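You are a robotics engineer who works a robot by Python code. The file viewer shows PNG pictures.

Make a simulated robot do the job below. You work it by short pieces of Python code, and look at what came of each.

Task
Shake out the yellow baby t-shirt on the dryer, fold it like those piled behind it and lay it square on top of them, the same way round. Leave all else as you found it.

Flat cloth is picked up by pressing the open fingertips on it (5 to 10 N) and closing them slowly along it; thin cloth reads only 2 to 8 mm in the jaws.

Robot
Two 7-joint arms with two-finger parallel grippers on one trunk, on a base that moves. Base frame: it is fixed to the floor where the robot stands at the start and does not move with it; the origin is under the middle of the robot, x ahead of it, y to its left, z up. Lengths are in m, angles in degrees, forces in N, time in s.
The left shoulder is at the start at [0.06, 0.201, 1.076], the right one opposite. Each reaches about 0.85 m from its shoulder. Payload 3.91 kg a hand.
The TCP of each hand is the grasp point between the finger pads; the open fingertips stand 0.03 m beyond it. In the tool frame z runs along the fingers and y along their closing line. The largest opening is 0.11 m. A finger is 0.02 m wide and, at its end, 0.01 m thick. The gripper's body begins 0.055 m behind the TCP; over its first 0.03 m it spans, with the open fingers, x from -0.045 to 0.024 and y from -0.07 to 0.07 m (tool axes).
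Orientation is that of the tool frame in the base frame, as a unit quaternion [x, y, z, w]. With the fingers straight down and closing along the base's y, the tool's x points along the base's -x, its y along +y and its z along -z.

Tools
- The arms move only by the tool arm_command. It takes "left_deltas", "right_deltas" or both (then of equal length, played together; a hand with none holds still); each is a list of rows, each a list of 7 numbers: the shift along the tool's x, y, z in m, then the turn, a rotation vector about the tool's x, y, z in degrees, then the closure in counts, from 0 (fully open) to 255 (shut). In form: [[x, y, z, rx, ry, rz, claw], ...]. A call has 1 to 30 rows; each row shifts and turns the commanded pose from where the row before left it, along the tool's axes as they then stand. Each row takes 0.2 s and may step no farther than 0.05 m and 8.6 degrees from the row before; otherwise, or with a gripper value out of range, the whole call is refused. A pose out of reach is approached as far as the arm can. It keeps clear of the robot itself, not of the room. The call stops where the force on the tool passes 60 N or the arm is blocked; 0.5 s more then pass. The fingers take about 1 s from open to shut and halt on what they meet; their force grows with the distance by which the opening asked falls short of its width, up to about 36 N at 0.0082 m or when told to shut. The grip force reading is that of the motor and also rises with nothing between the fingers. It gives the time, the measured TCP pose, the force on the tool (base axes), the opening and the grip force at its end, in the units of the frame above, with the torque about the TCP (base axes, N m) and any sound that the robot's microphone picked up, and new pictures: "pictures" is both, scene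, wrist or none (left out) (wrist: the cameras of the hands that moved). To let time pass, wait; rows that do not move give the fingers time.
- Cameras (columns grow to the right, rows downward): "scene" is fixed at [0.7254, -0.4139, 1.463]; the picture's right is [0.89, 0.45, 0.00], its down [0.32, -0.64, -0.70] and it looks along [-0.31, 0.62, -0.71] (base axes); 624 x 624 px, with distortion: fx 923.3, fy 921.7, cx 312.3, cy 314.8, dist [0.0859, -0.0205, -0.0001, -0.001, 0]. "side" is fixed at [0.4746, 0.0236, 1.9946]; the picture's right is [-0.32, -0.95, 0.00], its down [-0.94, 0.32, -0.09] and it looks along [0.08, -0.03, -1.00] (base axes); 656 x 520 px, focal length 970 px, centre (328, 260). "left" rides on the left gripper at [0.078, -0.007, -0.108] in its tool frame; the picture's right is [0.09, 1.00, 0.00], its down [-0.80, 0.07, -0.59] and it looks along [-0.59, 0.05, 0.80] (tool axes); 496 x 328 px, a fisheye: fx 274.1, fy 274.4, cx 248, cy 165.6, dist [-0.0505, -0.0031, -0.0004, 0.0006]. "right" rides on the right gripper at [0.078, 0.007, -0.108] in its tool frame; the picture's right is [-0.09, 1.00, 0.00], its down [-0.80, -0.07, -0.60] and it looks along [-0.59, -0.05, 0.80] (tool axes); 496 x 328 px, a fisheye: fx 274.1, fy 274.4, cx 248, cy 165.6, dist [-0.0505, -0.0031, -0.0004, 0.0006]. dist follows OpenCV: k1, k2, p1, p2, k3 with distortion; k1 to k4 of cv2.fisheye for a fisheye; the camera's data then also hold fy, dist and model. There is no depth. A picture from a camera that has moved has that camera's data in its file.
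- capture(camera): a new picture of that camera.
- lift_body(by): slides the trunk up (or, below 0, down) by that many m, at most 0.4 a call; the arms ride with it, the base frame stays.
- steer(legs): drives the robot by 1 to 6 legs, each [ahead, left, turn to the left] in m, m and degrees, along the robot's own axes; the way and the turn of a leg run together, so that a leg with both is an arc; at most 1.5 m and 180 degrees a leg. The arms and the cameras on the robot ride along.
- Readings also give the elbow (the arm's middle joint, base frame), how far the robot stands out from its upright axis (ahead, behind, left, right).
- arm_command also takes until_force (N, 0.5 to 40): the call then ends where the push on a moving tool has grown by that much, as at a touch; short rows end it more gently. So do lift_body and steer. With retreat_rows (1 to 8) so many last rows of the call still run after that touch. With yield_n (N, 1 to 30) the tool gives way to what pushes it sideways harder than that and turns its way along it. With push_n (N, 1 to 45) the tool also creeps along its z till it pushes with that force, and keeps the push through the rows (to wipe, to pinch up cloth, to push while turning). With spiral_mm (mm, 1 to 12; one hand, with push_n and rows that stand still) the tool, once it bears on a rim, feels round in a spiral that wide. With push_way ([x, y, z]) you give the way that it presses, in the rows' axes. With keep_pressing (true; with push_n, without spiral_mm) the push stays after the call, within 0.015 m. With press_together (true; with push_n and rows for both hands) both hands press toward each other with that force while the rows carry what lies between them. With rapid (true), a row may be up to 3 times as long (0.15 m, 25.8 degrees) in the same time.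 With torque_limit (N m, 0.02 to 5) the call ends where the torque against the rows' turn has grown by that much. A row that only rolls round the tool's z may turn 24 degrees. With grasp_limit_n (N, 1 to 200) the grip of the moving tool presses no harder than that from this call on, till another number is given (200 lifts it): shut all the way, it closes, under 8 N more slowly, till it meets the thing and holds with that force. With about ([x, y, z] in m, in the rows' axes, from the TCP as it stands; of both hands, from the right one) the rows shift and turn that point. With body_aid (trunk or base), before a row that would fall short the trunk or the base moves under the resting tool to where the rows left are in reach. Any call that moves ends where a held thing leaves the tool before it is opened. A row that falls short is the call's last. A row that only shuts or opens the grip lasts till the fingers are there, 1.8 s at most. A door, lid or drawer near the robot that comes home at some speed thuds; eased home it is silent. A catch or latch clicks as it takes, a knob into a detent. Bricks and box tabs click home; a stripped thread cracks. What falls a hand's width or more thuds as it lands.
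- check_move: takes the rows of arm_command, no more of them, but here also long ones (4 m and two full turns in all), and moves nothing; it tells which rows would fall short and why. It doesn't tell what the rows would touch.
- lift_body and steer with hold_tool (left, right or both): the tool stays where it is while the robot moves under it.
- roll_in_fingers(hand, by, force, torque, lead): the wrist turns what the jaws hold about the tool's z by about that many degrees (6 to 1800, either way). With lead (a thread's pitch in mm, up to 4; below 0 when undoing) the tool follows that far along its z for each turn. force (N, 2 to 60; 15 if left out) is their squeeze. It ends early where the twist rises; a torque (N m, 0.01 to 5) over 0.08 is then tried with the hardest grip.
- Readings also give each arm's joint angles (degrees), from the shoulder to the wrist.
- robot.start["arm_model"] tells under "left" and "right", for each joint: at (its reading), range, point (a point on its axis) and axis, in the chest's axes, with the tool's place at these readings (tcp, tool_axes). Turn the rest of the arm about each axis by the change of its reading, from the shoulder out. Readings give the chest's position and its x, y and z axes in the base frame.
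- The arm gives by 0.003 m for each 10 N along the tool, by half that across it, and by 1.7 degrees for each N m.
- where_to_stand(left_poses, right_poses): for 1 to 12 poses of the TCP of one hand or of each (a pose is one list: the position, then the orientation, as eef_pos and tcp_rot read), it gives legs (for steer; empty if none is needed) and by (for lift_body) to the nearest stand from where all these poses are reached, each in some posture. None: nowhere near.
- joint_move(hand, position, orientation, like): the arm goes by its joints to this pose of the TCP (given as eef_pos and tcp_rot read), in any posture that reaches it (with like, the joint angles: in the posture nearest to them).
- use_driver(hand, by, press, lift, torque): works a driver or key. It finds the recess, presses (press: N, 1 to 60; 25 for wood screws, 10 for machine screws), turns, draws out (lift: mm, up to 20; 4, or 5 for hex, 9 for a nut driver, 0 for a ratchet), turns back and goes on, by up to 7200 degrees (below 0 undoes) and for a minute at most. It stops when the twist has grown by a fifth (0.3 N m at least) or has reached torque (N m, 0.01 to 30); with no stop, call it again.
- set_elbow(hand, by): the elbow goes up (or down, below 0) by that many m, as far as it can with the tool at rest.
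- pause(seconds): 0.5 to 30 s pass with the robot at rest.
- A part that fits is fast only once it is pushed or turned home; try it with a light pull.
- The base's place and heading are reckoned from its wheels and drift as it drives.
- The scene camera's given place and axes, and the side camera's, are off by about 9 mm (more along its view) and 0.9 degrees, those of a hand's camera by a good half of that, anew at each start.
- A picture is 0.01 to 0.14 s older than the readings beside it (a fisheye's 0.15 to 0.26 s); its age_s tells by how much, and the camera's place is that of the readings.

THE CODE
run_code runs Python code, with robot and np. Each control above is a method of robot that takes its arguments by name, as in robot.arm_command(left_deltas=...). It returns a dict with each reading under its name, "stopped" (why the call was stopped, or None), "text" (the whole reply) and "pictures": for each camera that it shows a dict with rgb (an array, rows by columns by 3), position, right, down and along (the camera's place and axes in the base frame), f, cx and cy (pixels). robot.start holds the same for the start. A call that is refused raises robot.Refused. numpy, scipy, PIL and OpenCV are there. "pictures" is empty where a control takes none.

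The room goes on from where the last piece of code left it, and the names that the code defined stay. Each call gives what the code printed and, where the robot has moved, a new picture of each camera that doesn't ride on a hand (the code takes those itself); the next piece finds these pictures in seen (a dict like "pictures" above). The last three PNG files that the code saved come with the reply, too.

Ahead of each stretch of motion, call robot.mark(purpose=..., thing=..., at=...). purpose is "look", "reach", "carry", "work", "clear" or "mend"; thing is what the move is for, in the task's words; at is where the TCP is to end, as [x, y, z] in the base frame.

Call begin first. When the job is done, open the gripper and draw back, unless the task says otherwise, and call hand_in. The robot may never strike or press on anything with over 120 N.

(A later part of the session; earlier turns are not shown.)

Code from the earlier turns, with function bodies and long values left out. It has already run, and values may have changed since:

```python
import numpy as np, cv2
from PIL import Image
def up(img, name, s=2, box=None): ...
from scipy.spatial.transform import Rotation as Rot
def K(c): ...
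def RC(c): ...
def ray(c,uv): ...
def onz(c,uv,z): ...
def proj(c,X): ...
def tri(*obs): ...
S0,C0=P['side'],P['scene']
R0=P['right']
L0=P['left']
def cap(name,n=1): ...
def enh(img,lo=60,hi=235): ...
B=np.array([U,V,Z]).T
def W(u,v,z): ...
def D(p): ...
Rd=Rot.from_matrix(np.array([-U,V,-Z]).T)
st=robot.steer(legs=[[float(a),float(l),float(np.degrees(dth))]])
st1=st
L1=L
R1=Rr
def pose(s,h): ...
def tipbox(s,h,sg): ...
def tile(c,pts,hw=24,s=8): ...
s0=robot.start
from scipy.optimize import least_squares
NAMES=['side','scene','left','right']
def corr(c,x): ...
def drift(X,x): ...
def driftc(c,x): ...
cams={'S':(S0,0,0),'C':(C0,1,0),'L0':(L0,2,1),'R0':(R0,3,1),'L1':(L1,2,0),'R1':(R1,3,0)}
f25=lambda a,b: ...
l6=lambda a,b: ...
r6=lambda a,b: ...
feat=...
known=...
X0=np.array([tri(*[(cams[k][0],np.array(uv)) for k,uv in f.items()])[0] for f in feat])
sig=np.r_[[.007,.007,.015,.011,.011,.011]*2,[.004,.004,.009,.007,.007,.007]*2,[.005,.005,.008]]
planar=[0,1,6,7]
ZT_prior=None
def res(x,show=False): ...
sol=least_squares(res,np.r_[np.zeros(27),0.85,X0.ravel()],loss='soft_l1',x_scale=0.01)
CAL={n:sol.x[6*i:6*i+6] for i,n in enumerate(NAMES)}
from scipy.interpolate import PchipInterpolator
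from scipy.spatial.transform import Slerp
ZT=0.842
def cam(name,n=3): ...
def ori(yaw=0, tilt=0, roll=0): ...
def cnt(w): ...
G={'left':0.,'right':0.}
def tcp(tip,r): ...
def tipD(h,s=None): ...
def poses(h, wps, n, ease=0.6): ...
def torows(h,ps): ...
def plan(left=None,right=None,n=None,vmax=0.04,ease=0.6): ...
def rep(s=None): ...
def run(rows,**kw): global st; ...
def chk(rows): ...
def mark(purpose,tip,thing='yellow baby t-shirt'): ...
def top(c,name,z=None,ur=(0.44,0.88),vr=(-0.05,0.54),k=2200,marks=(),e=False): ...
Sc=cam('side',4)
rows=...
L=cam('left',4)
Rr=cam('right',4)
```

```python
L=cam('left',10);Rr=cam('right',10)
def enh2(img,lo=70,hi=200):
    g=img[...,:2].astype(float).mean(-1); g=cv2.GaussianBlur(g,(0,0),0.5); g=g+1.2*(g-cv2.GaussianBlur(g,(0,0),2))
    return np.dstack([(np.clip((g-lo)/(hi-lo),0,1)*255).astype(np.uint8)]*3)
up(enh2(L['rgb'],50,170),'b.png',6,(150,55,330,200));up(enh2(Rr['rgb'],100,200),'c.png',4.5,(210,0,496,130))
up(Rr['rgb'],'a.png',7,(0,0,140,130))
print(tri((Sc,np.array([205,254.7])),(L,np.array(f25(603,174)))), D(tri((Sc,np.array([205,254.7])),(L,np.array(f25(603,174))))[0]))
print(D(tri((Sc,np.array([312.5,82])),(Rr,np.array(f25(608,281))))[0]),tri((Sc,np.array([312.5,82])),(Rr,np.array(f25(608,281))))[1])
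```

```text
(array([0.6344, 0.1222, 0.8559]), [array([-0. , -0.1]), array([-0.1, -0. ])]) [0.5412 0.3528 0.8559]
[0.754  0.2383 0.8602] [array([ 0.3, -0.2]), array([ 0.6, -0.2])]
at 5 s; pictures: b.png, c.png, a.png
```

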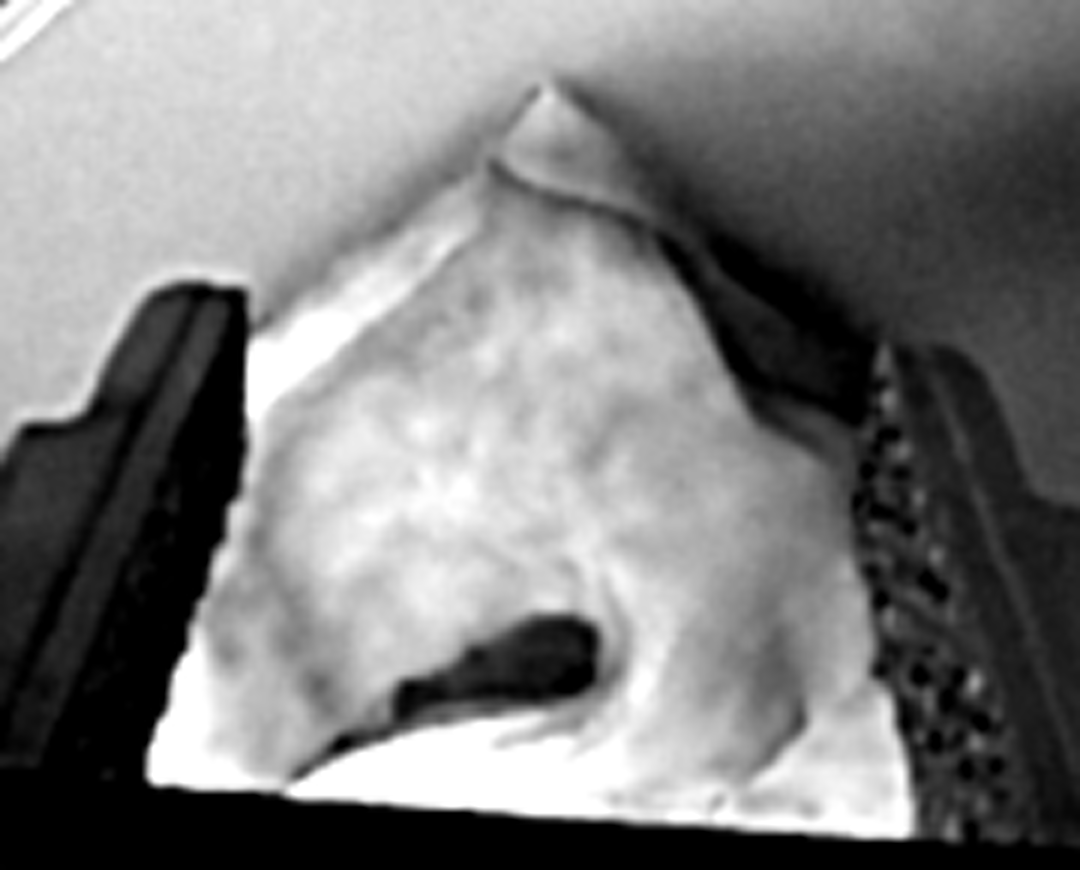

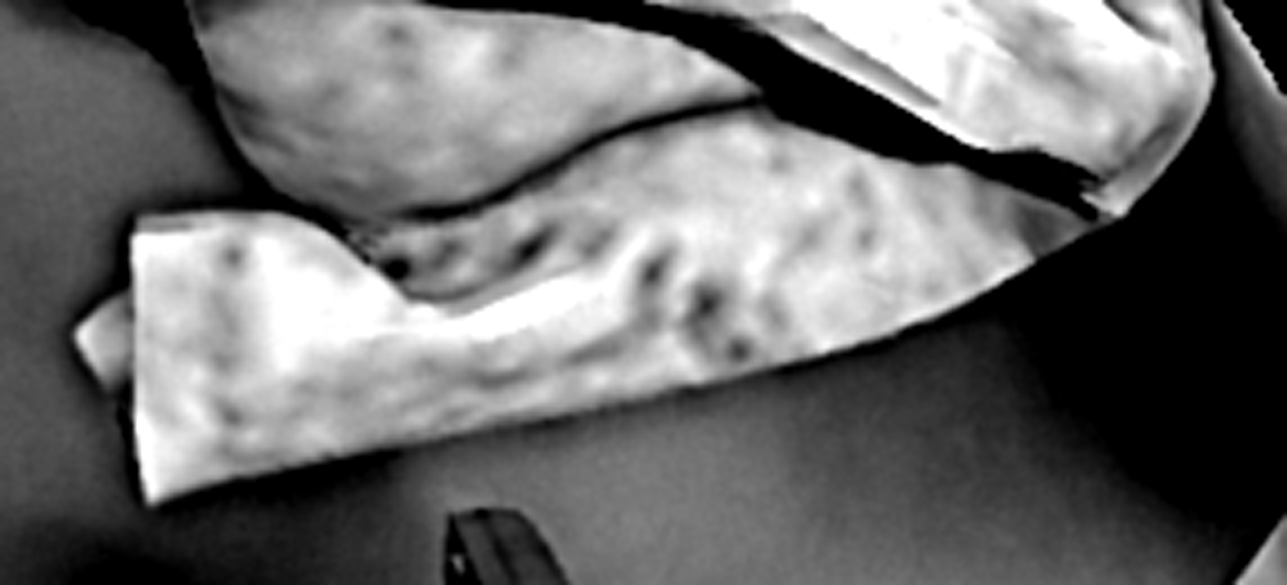

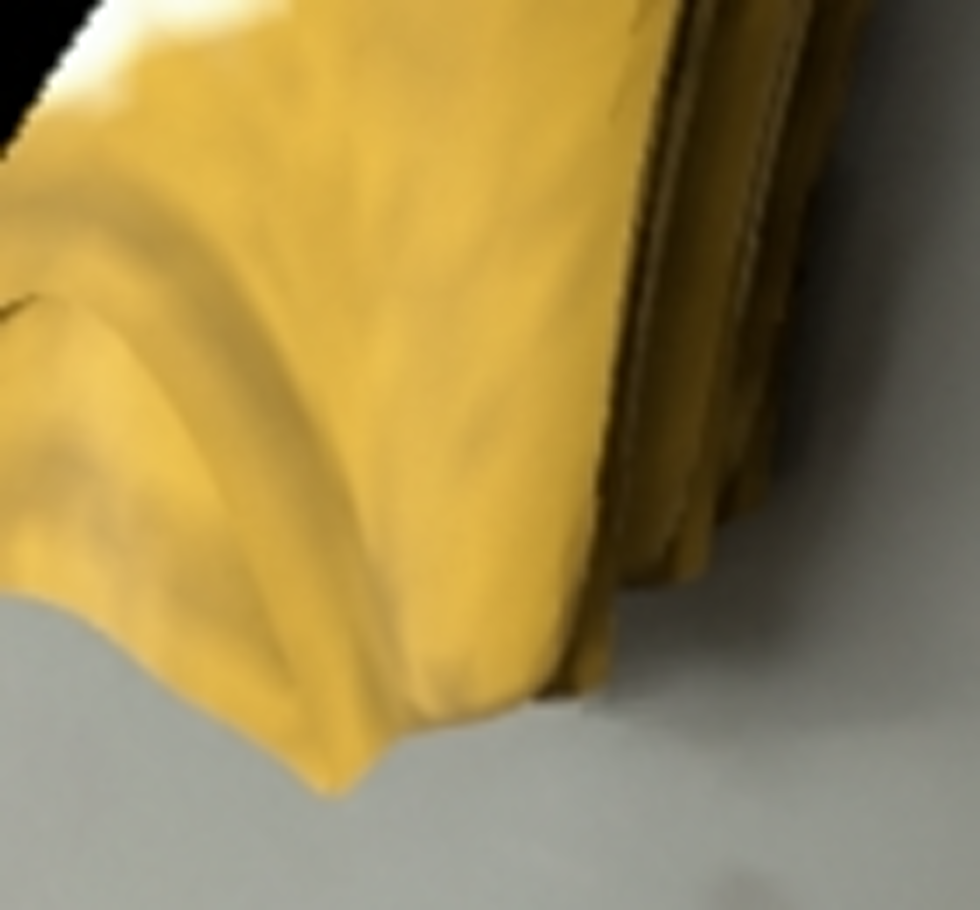

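```python
rows=plan(left=[((0.62,0.335,0.93),ori(-45),cnt(0.055),0.42),((0.728,0.256,0.905),ori(-51),cnt(0.046),0.82),((0.735,0.249,0.866),ori(-51),cnt(0.046),1)],
          right=[((0.66,0.15,0.975),ori(40,8),cnt(0.055),0.4),((0.55,0.08,1.0),ori(55,20),cnt(0.06),1)])
chk(rows)
mark('reach',(0.735,0.249,0.842))
run(rows)
run({'left_deltas':[[0,0,0.008,0,0,0,G['left']]]*4},until_force=5)
L=cam('left',3);up(L['rgb'],'b.png',2.5)
```

```text
14 rows: every row is in reach
t 8.7 stopped None
left tip [0.7346 0.2475 0.8668] open 0.047 grip 0.0 F [ 0.2 -0.1 -0.1] q [-12.2, 69.2, 9.0, 49.9, -29.5, 69.3, -22.3] elb [0.47 0.39 1.21]
right tip [0.5488 0.0792 1.0002] open 0.061 grip 0.1 F [-0.4 -0.1 -0.3] q [5.8, 16.7, 18.3, 111.3, -16.3, 43.4, -35.1] elb [ 0.26 -0.11  1.38]
["left joints allow a turn about the tool's z of: [160.0, -210.0]", "right joints allow a turn about the tool's z of: [270.0, -180.0]"]
t 10.2 stopped stopped in row 3 (left hand): the force on the tool changed by as much as was asked; the commanded pose now lies on the row's line, as far along as the tool got
left tip [0.7352 0.2471 0.854 ] open 0.047 grip 0.1 F [ 0.  -0.1  1.7] q [-11.8, 70.5, 8.7, 49.6, -29.5, 68.2, -22.4] elb [0.48 0.39 1.2 ]
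right tip [0.5487 0.0792 1.0002] open 0.061 grip 0.0 F [-0.7 -0.4  0. ] q [5.8, 16.7, 18.3, 111.3, -16.3, 43.4, -35.1] elb [ 0.26 -0.11  1.38]
["left joints allow a turn about the tool's z of: [160.0, -220.0]", "stopped in row 3 (left hand): the force on the tool changed by as much as was asked; the commanded pose now lies on the row's line, as far along as the tool got"]
at 10 s; pictures: scene, side, b.png
```

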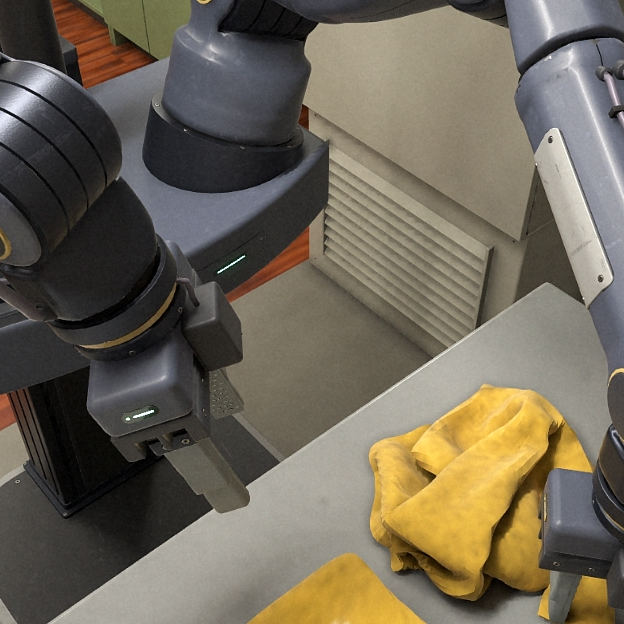

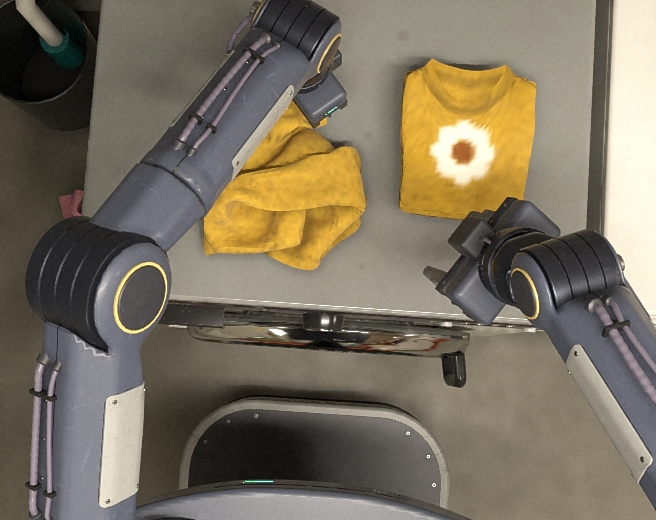

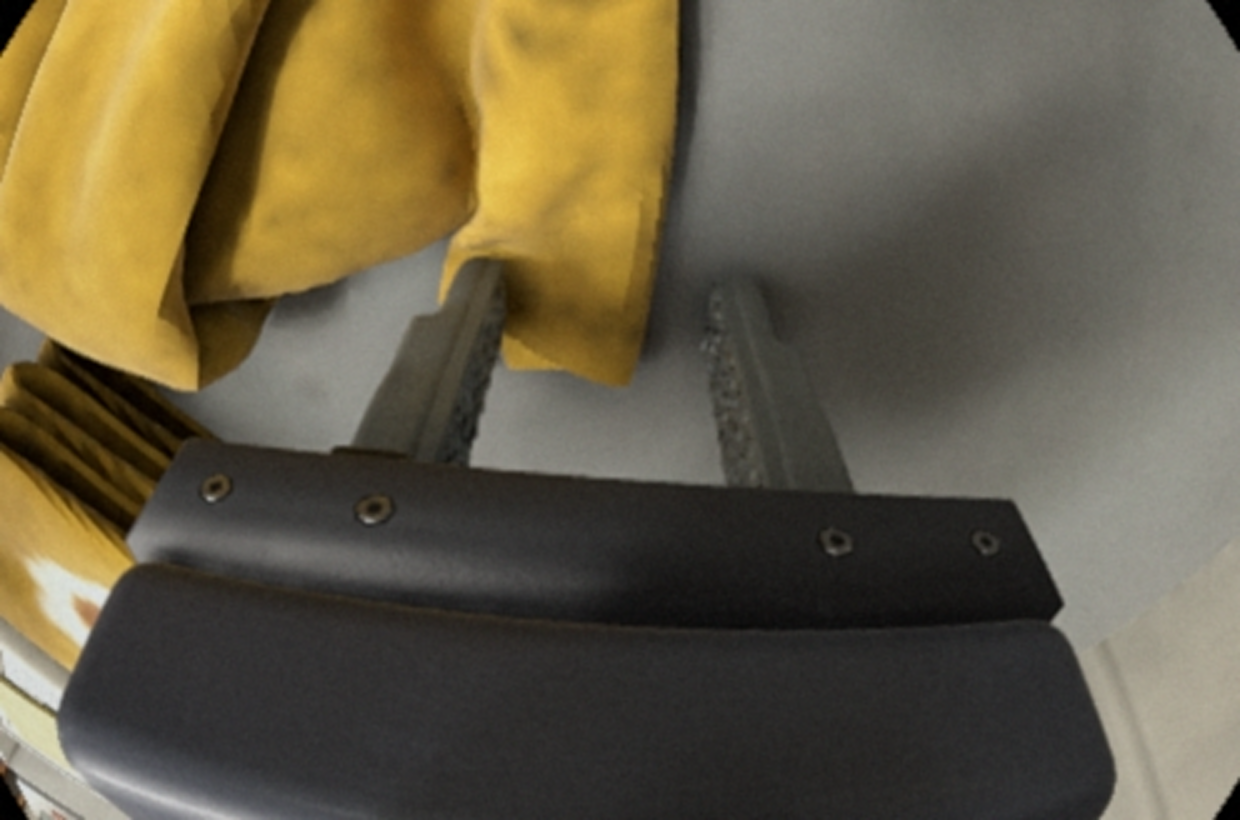

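```python
def pinch(hands,push=6,n=6,hold=2):
    rows={h+'_deltas':[[0,0,0,0,0,0,G[h]]]*1+[[0,0,0,0,0,0,float(round(g))] for g in np.linspace(G[h],255,n+1)[1:]]+[[0,0,0,0,0,0,255.]]*hold for h in hands}
    return run(rows,push_n=push)
mark('reach',(0.735,0.249,0.85))
pinch(['left'])
L=cam('left',3);up(L['rgb'],'b.png',2.5)
```

```text
t 17.5 stopped None
left tip [0.7348 0.2468 0.8535] open 0.0084 grip 4.2 F [-0.7  0.2  6.1] q [-11.8, 70.6, 8.8, 49.6, -29.4, 68.3, -22.5] elb [0.48 0.39 1.2 ]
right tip [0.5486 0.0792 1.0003] open 0.061 grip 0.0 F [-0.8 -0.3  0.4] q [5.8, 16.8, 18.2, 111.2, -16.3, 43.4, -35.1] elb [ 0.26 -0.11  1.38]
["left joints allow a turn about the tool's z of: [160.0, -220.0]"]
at 18 s; pictures: scene, side, b.png
```

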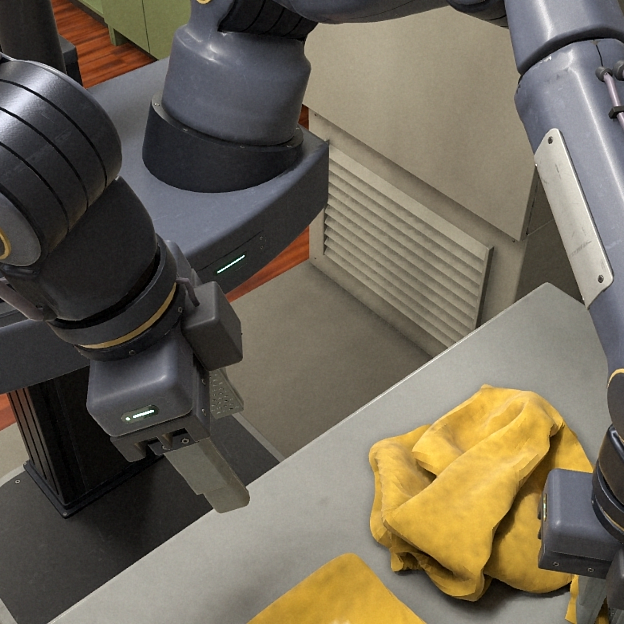

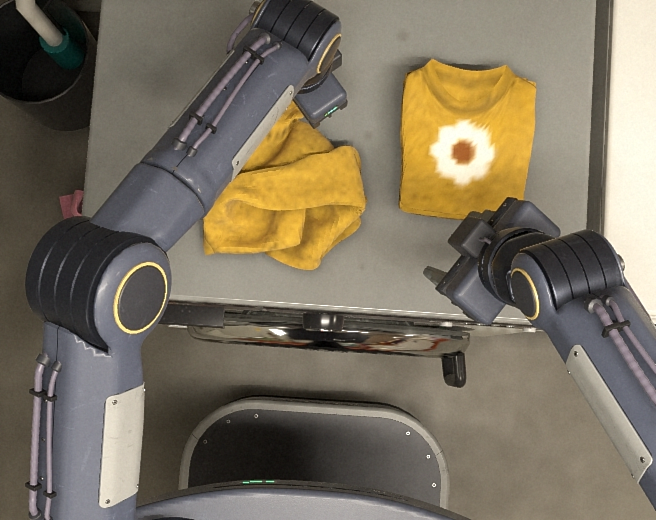

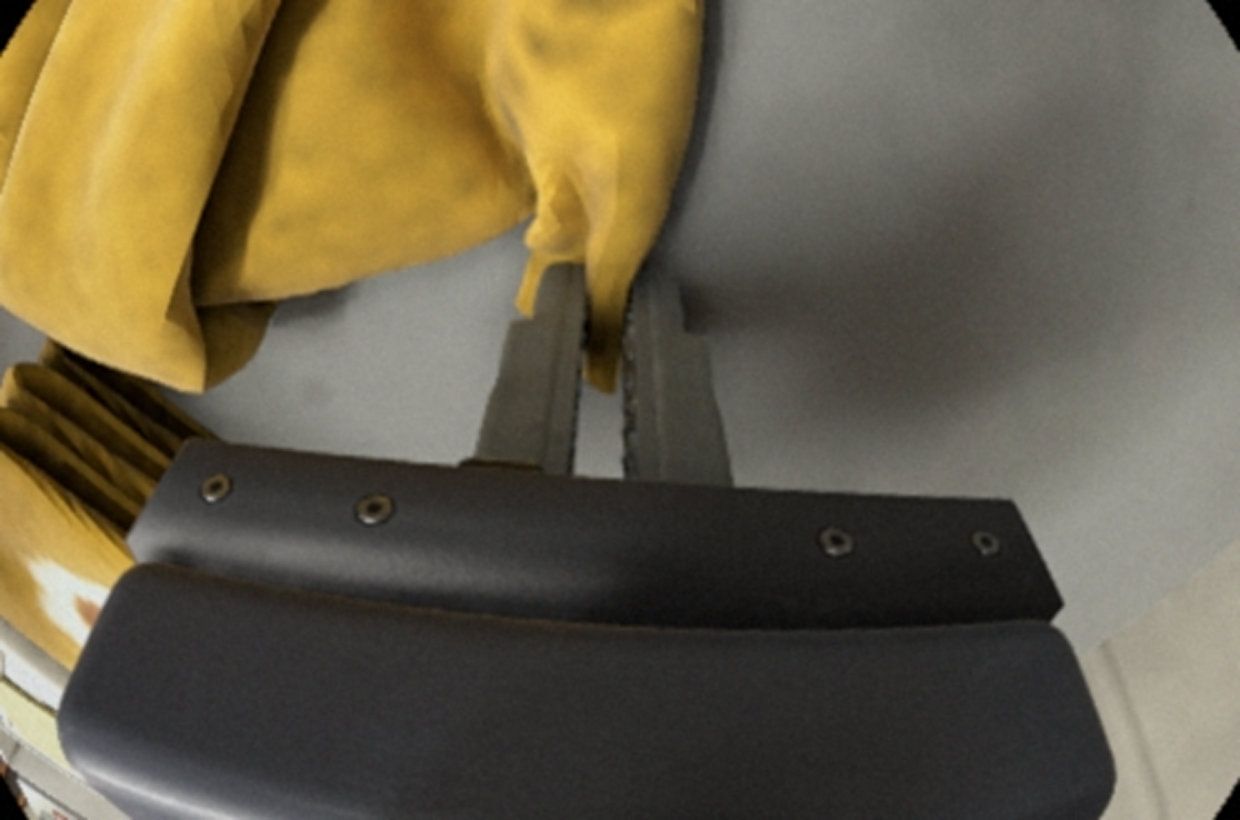

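```python
rows=plan(left=[((0.728,0.262,0.90),ori(-50,2),255),((0.69,0.33,1.03),ori(-45,15),255),((0.65,0.36,1.17),ori(-40,35),255)],vmax=0.03)
chk(rows)
mark('work',(0.65,0.36,1.17))
run(rows)
L=cam('left',3);up(L['rgb'],'b.png',2.5);Rr=cam('right',3);up(Rr['rgb'],'c.png',2.5)
```

```text
16 rows: every row is in reach
t 21.2 stopped None
left tip [0.6497 0.3597 1.1682] open 0.0048 grip 31.3 F [ 0.5 -0.1 -0.2] q [5.4, 13.5, 18.9, 86.0, -7.7, 54.9, -29.6] elb [0.25 0.53 1.38]
right tip [0.5489 0.0797 1.0002] open 0.061 grip 0.1 F [-0.4 -0.4  0.4] q [5.8, 16.9, 18.2, 111.2, -16.3, 43.4, -35.1] elb [ 0.26 -0.11  1.38]
["left joints allow a turn about the tool's z of: [150.0, -210.0]"]
at 22 s; pictures: scene, side, b.png, c.png
```

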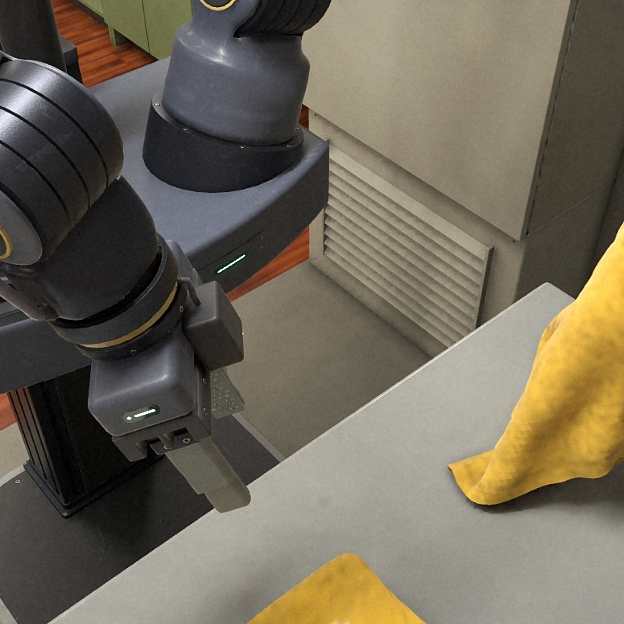

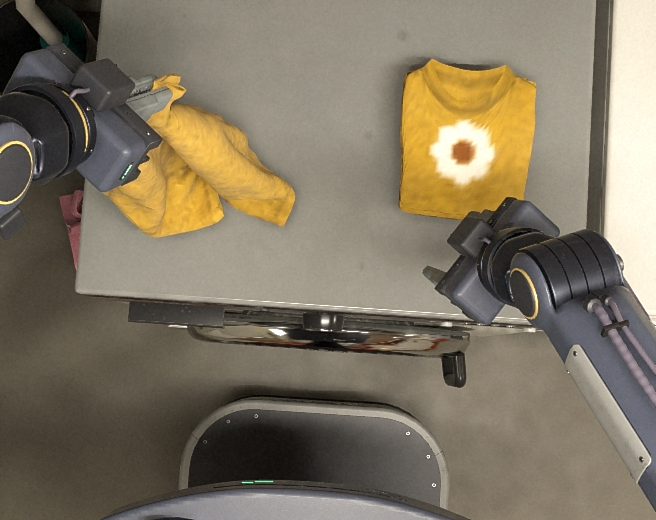

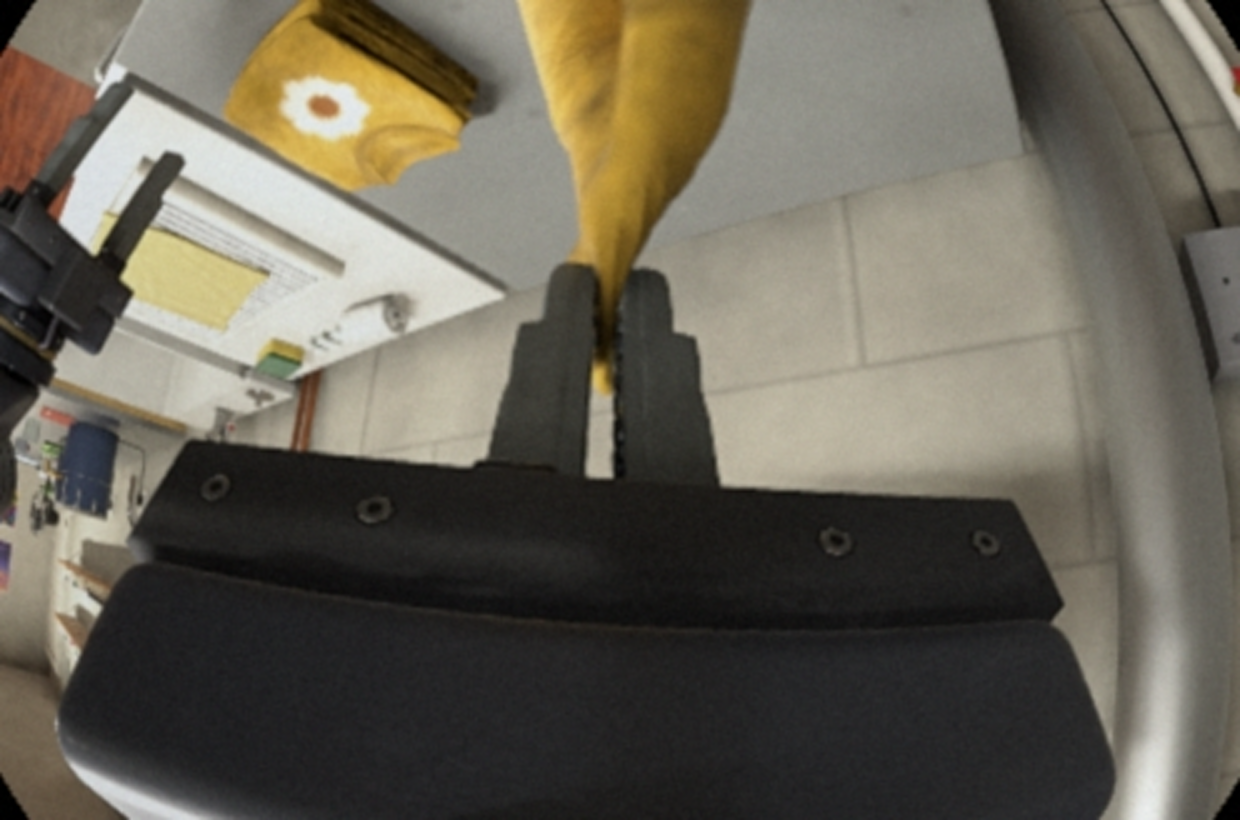

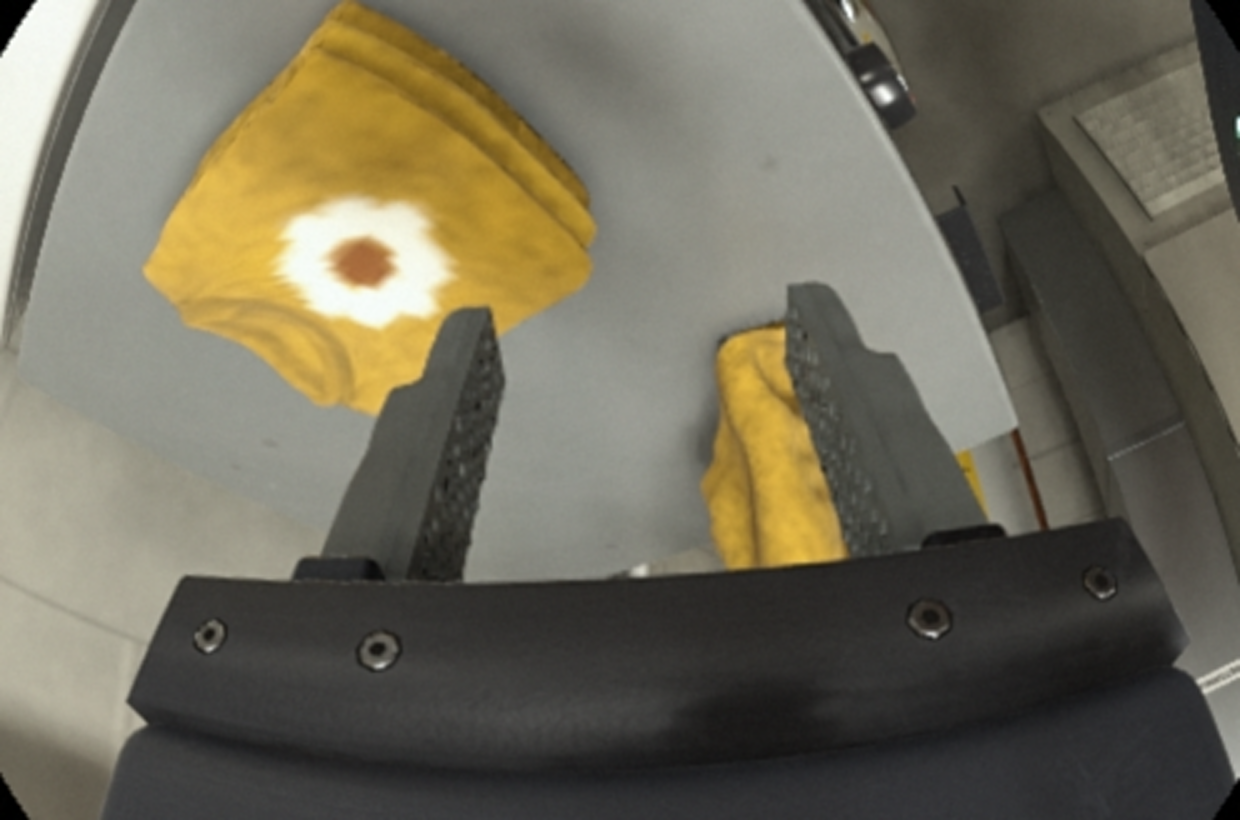

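```python
ZT=0.85
S=cam('side',6);C=cam('scene',6);Rr=cam('right',6)
up(S['rgb'],'a.png',5.5,(90,55,310,250));up(C['rgb'],'b.png',4,(420,210,624,530))
up(np.hstack([enh2(S['rgb'],100,210)[55:250,90:310]]),'c.png',5.5)
for a,b in (((284,226),(447.5,466)),((295,192),(478,505))):
    X,e=tri((S,np.array(a)),(C,np.array(b)));print(D(X),e)
print(D(onz(S,[(284,226),(295,192),(224,215),(155,237),(105,192)],0.855)))
```

```text
[0.5809 0.2628 0.8522] [array([-0.2, -0.2]), array([-0.5,  0. ])]
[0.6219 0.2523 0.8544] [array([-0.3, -0.4]), array([-0.8,  0. ])]
[[0.5803 0.2624 0.855 ]
 [0.6214 0.2519 0.855 ]
 [0.5894 0.3338 0.855 ]
 [0.5588 0.413  0.855 ]
 [0.6089 0.4758 0.855 ]]
at 23 s; pictures: a.png, b.png, c.png
```

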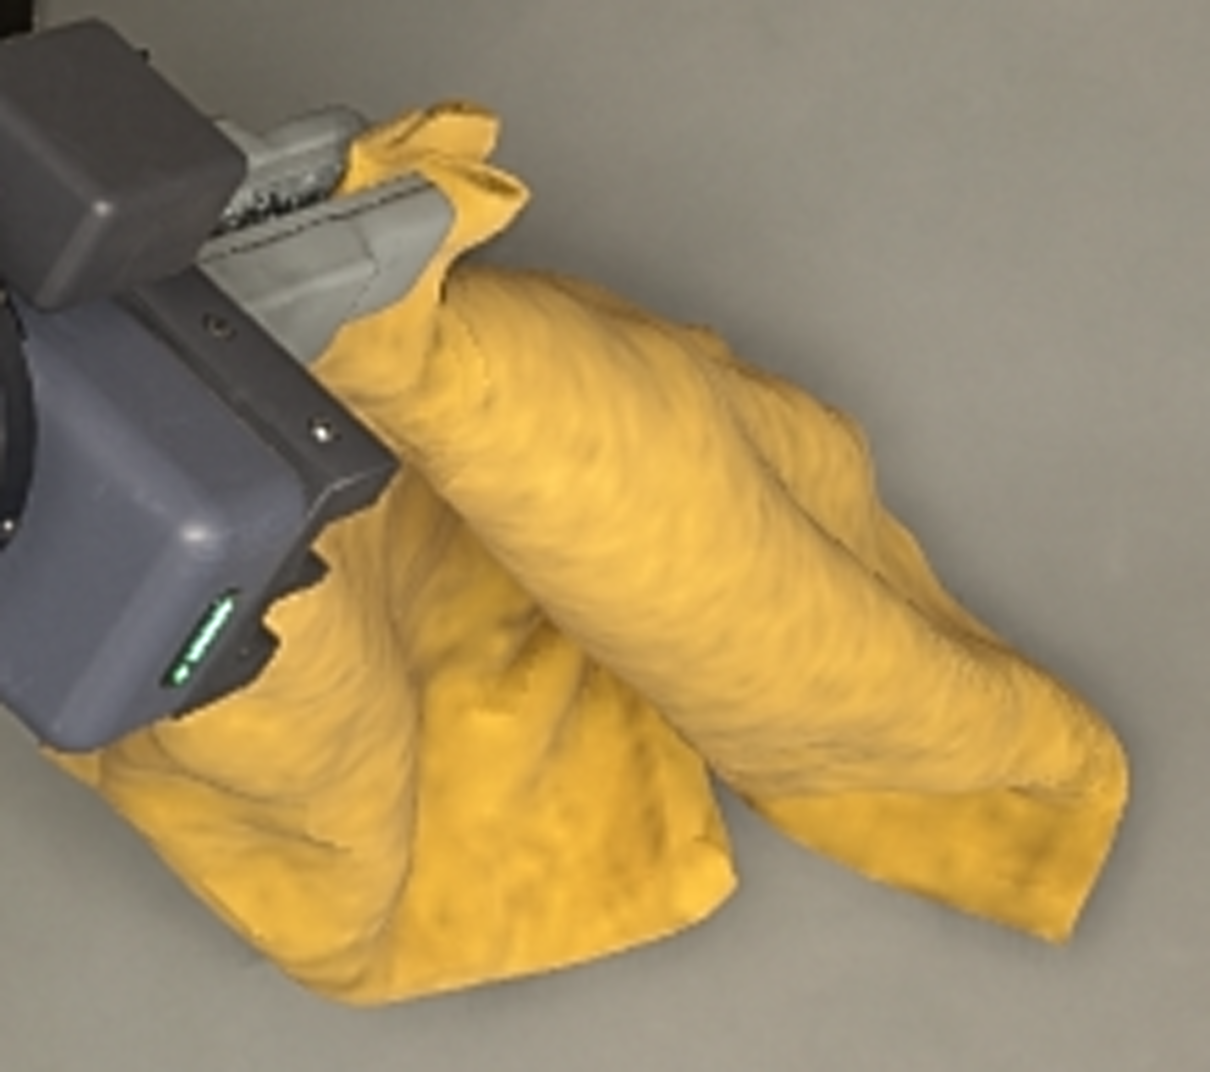

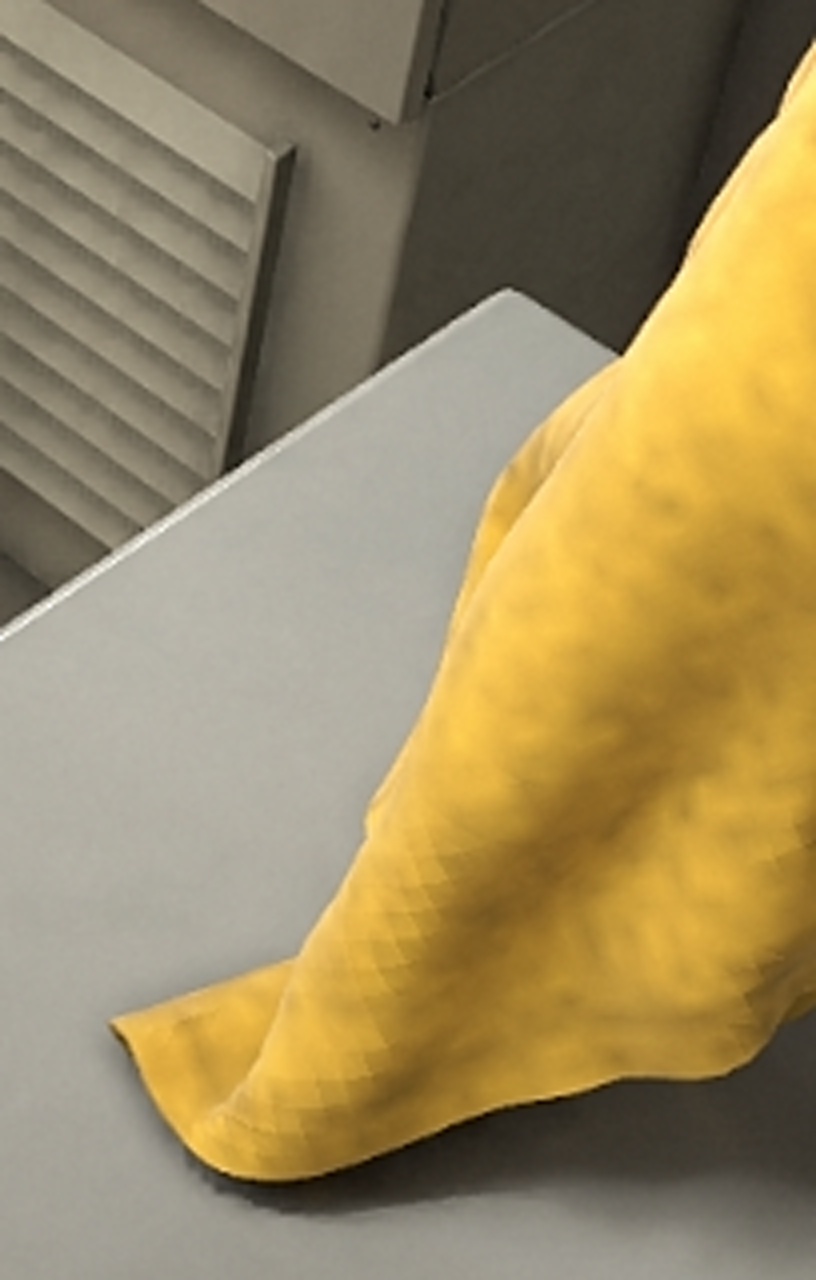

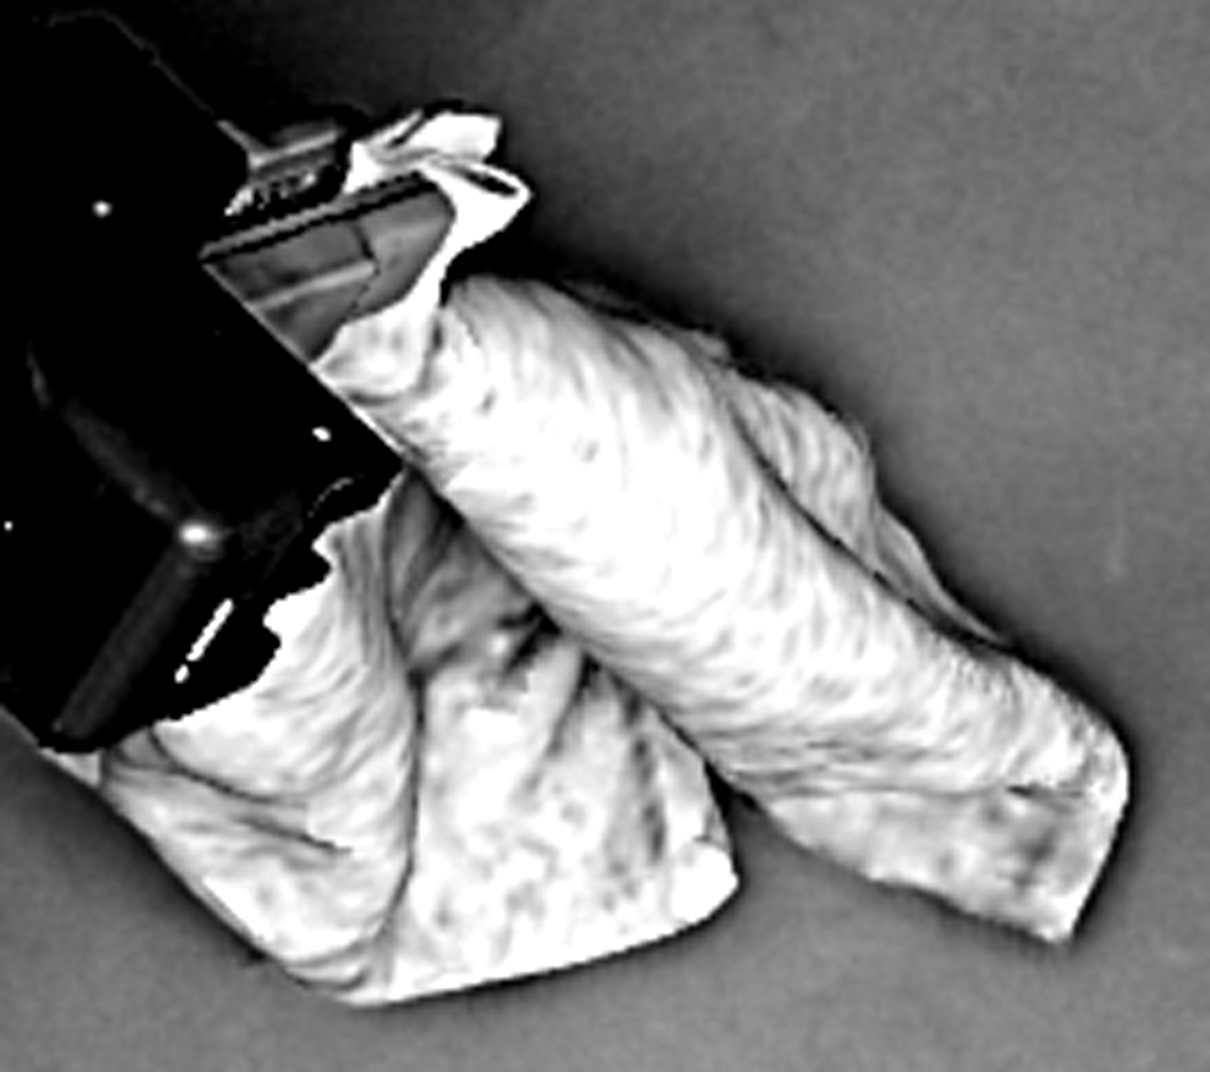

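```python
X,e=tri((S,np.array((223.6,214.5))),(C,np.array((512,414))));print(D(X),e)
X,e=tri((S,np.array((155,237))),(C,np.array((543,331))));print(D(X),e)
rows=plan(right=[((0.535,0.22,0.955),ori(85,15),cnt(0.05)),((0.565,0.335,0.90),ori(107,12),cnt(0.046))])
chk(rows)
mark('reach',(0.585,0.35,0.85))
run(rows)
Rr=cam('right',4);up(Rr['rgb'],'c.png',2.5)
```

```text
[0.5875 0.3322 0.8685] [array([0.4, 0.5]), array([ 0.9, -0. ])]
[0.5545 0.406  0.8909] [array([0.2, 0.3]), array([ 0.5, -0. ])]
9 rows: every row is in reach
t 26.1 stopped None
left tip [0.6496 0.3604 1.1682] open 0.0048 grip 30.9 F [ 0.1  0.1 -0.4] q [5.4, 13.4, 18.9, 86.1, -7.7, 54.9, -29.5] elb [0.24 0.53 1.38]
right tip [0.5642 0.3348 0.9001] open 0.046 grip 0.1 F [-0.2 -0.6 -0.1] q [-19.8, 59.9, 24.3, 79.5, -32.1, 56.0, -51.6] elb [0.44 0.04 1.27]
["right joints allow a turn about the tool's z of: [280.0, -140.0]"]
at 26 s; pictures: scene, side, c.png
```

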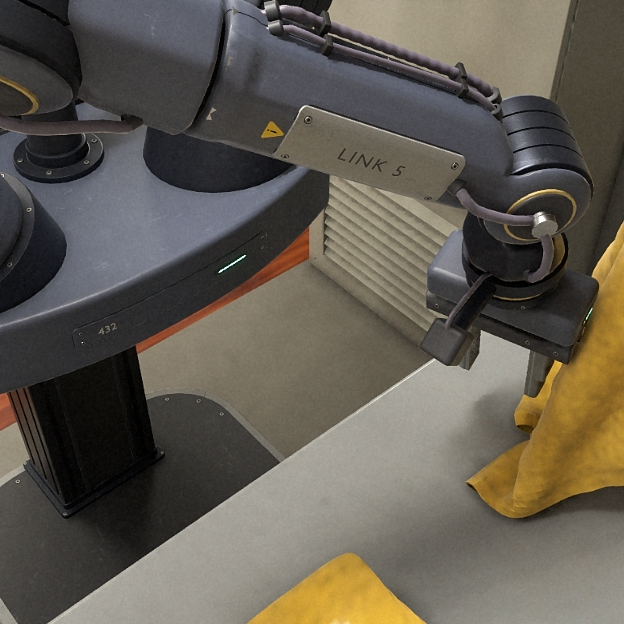

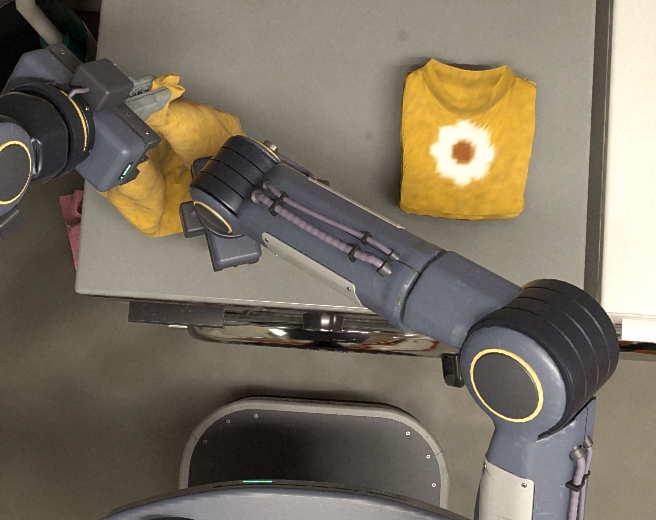

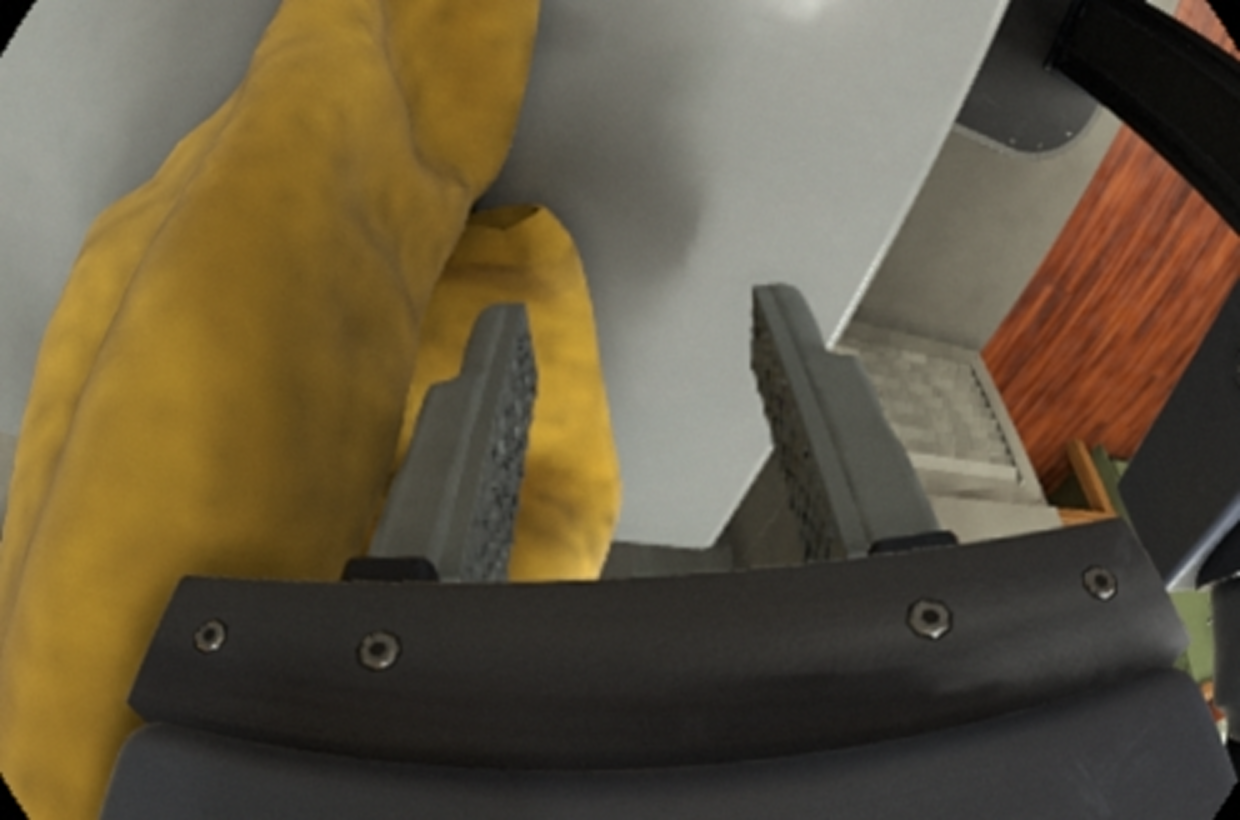

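```python
C=cam('scene',4)
up(C['rgb'],'a.png',8,(470,350,590,470))
print(D(onz(Rr,[f25(540,208),f25(575,240),f25(595,330),f25(617,480),f25(470,215),f25(430,300)],0.865)))
im=Rr['rgb'].copy()
im=cv2.resize(im,None,fx=2.5,fy=2.5,interpolation=cv2.INTER_CUBIC)
r=ori(107,8)
for z in(0.868,0.853):
  for sg in(-1,1):
    c=W(0.587,0.356,z); o=0.022
    pts=c+r.apply([[0.01,sg*o,0],[-0.01,sg*o,0],[-0.01,sg*(o+0.01),0],[0.01,sg*(o+0.01),0]])
    cv2.polylines(im,[np.round(proj(Rr,pts)*2.5+0.75).astype(np.int32)],True,(255,0,0) if z>0.86 else (0,0,255),1)
Image.fromarray(im).save('b.png')
```

```text
[[0.5892 0.3299 0.865 ]
 [0.5792 0.3377 0.865 ]
 [0.5685 0.3664 0.865 ]
 [0.5478 0.4336 0.865 ]
 [0.6061 0.3347 0.865 ]
 [0.615  0.3636 0.865 ]]
at 26 s; pictures: a.png, b.png
```

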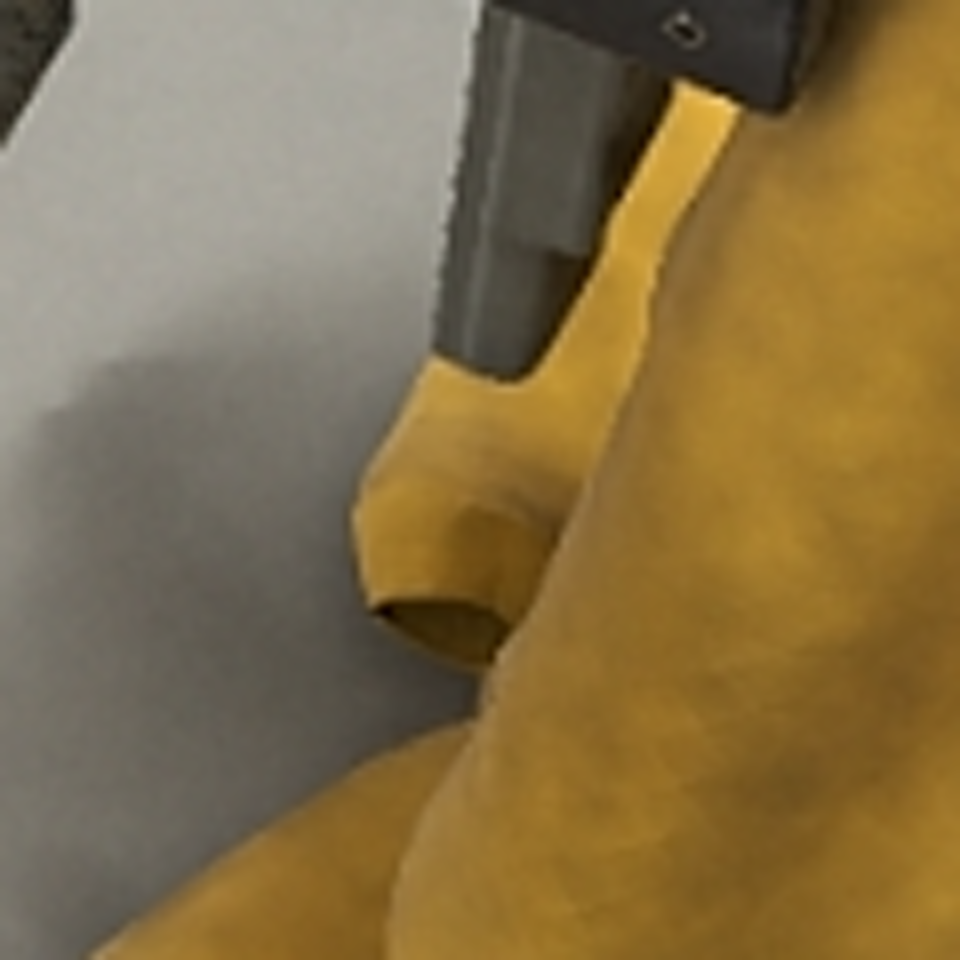

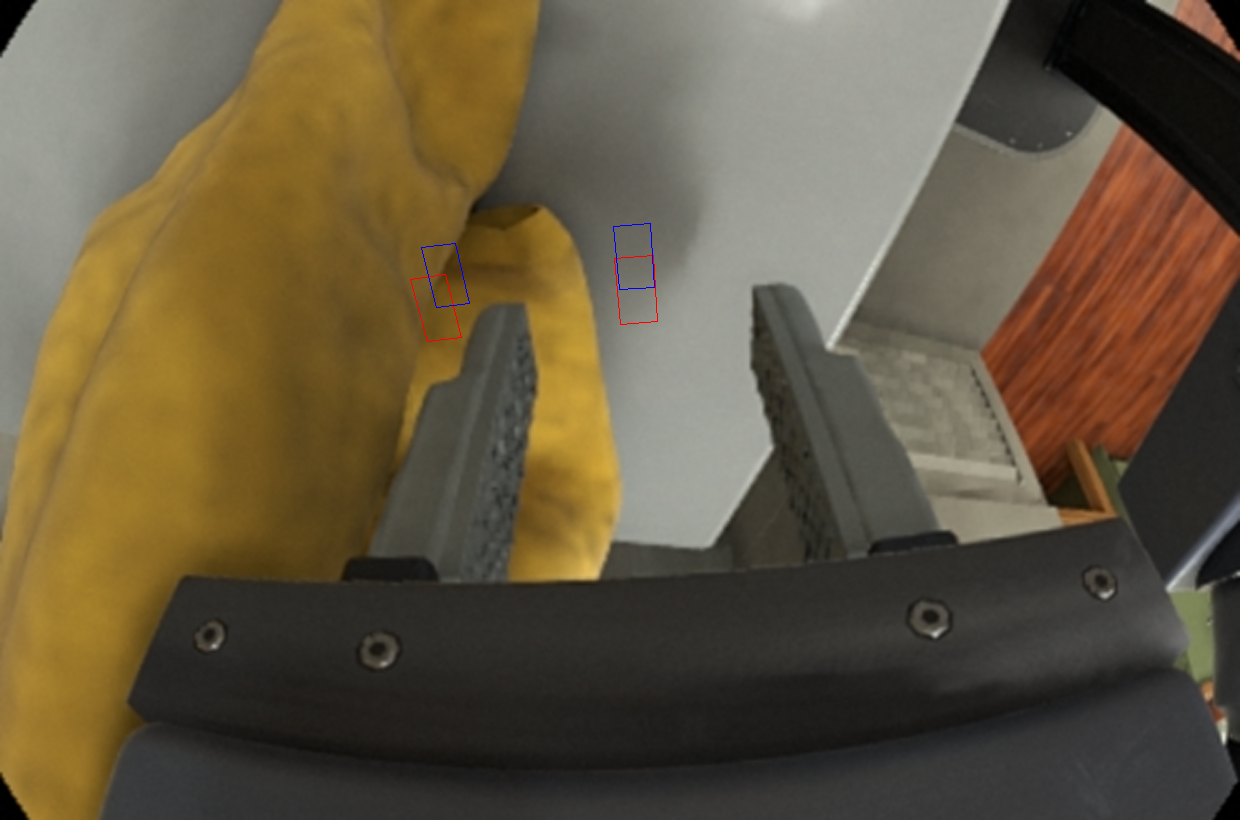

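```python
def pinch(hands,push=6,n=6,hold=1):
    rows={h+'_deltas':[[0,0,0,0,0,0,G[h]]]*1+[[0,0,0.0001,0,0,0,float(round(g))] for g in np.linspace(G[h],255,n+1)[1:]]+[[0,0,0,0,0,0,255.]]*hold for h in hands}
    return run(rows,push_n=push)
mark('reach',(0.58,0.354,0.853))
run(plan(right=[((0.578,0.351,0.878),ori(107,8),G['right']),((0.580,0.354,0.856),ori(107,6),G['right'])],vmax=0.018))
pinch(['right'])
Rr=cam('right',3);up(Rr['rgb'],'c.png',2.5)
```

```text
t 27.4 stopped None
left tip [0.6496 0.3606 1.1682] open 0.0048 grip 31.4 F [ 0.3 -0.2 -0.4] q [5.4, 13.4, 18.9, 86.1, -7.7, 54.9, -29.5] elb [0.24 0.53 1.38]
right tip [0.5804 0.354  0.8565] open 0.046 grip 0.2 F [-0.5 -0.5  0. ] q [-24.9, 68.3, 20.1, 71.1, -35.2, 57.8, -49.8] elb [0.45 0.09 1.24]
["right joints allow a turn about the tool's z of: [270.0, -130.0]"]
t 29.9 stopped None
left tip [0.6495 0.3606 1.1681] open 0.0048 grip 31.5 F [ 0.5  0.  -0.4] q [5.4, 13.5, 18.9, 86.1, -7.7, 54.9, -29.5] elb [0.25 0.53 1.38]
right tip [0.581  0.3551 0.8529] open 0.0022 grip 36.0 F [-0.1  0.1  6. ] q [-25.0, 68.6, 19.8, 71.3, -35.7, 56.8, -49.5] elb [0.45 0.09 1.24]
["right joints allow a turn about the tool's z of: [270.0, -130.0]"]
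at 30 s; pictures: scene, side, c.png
```

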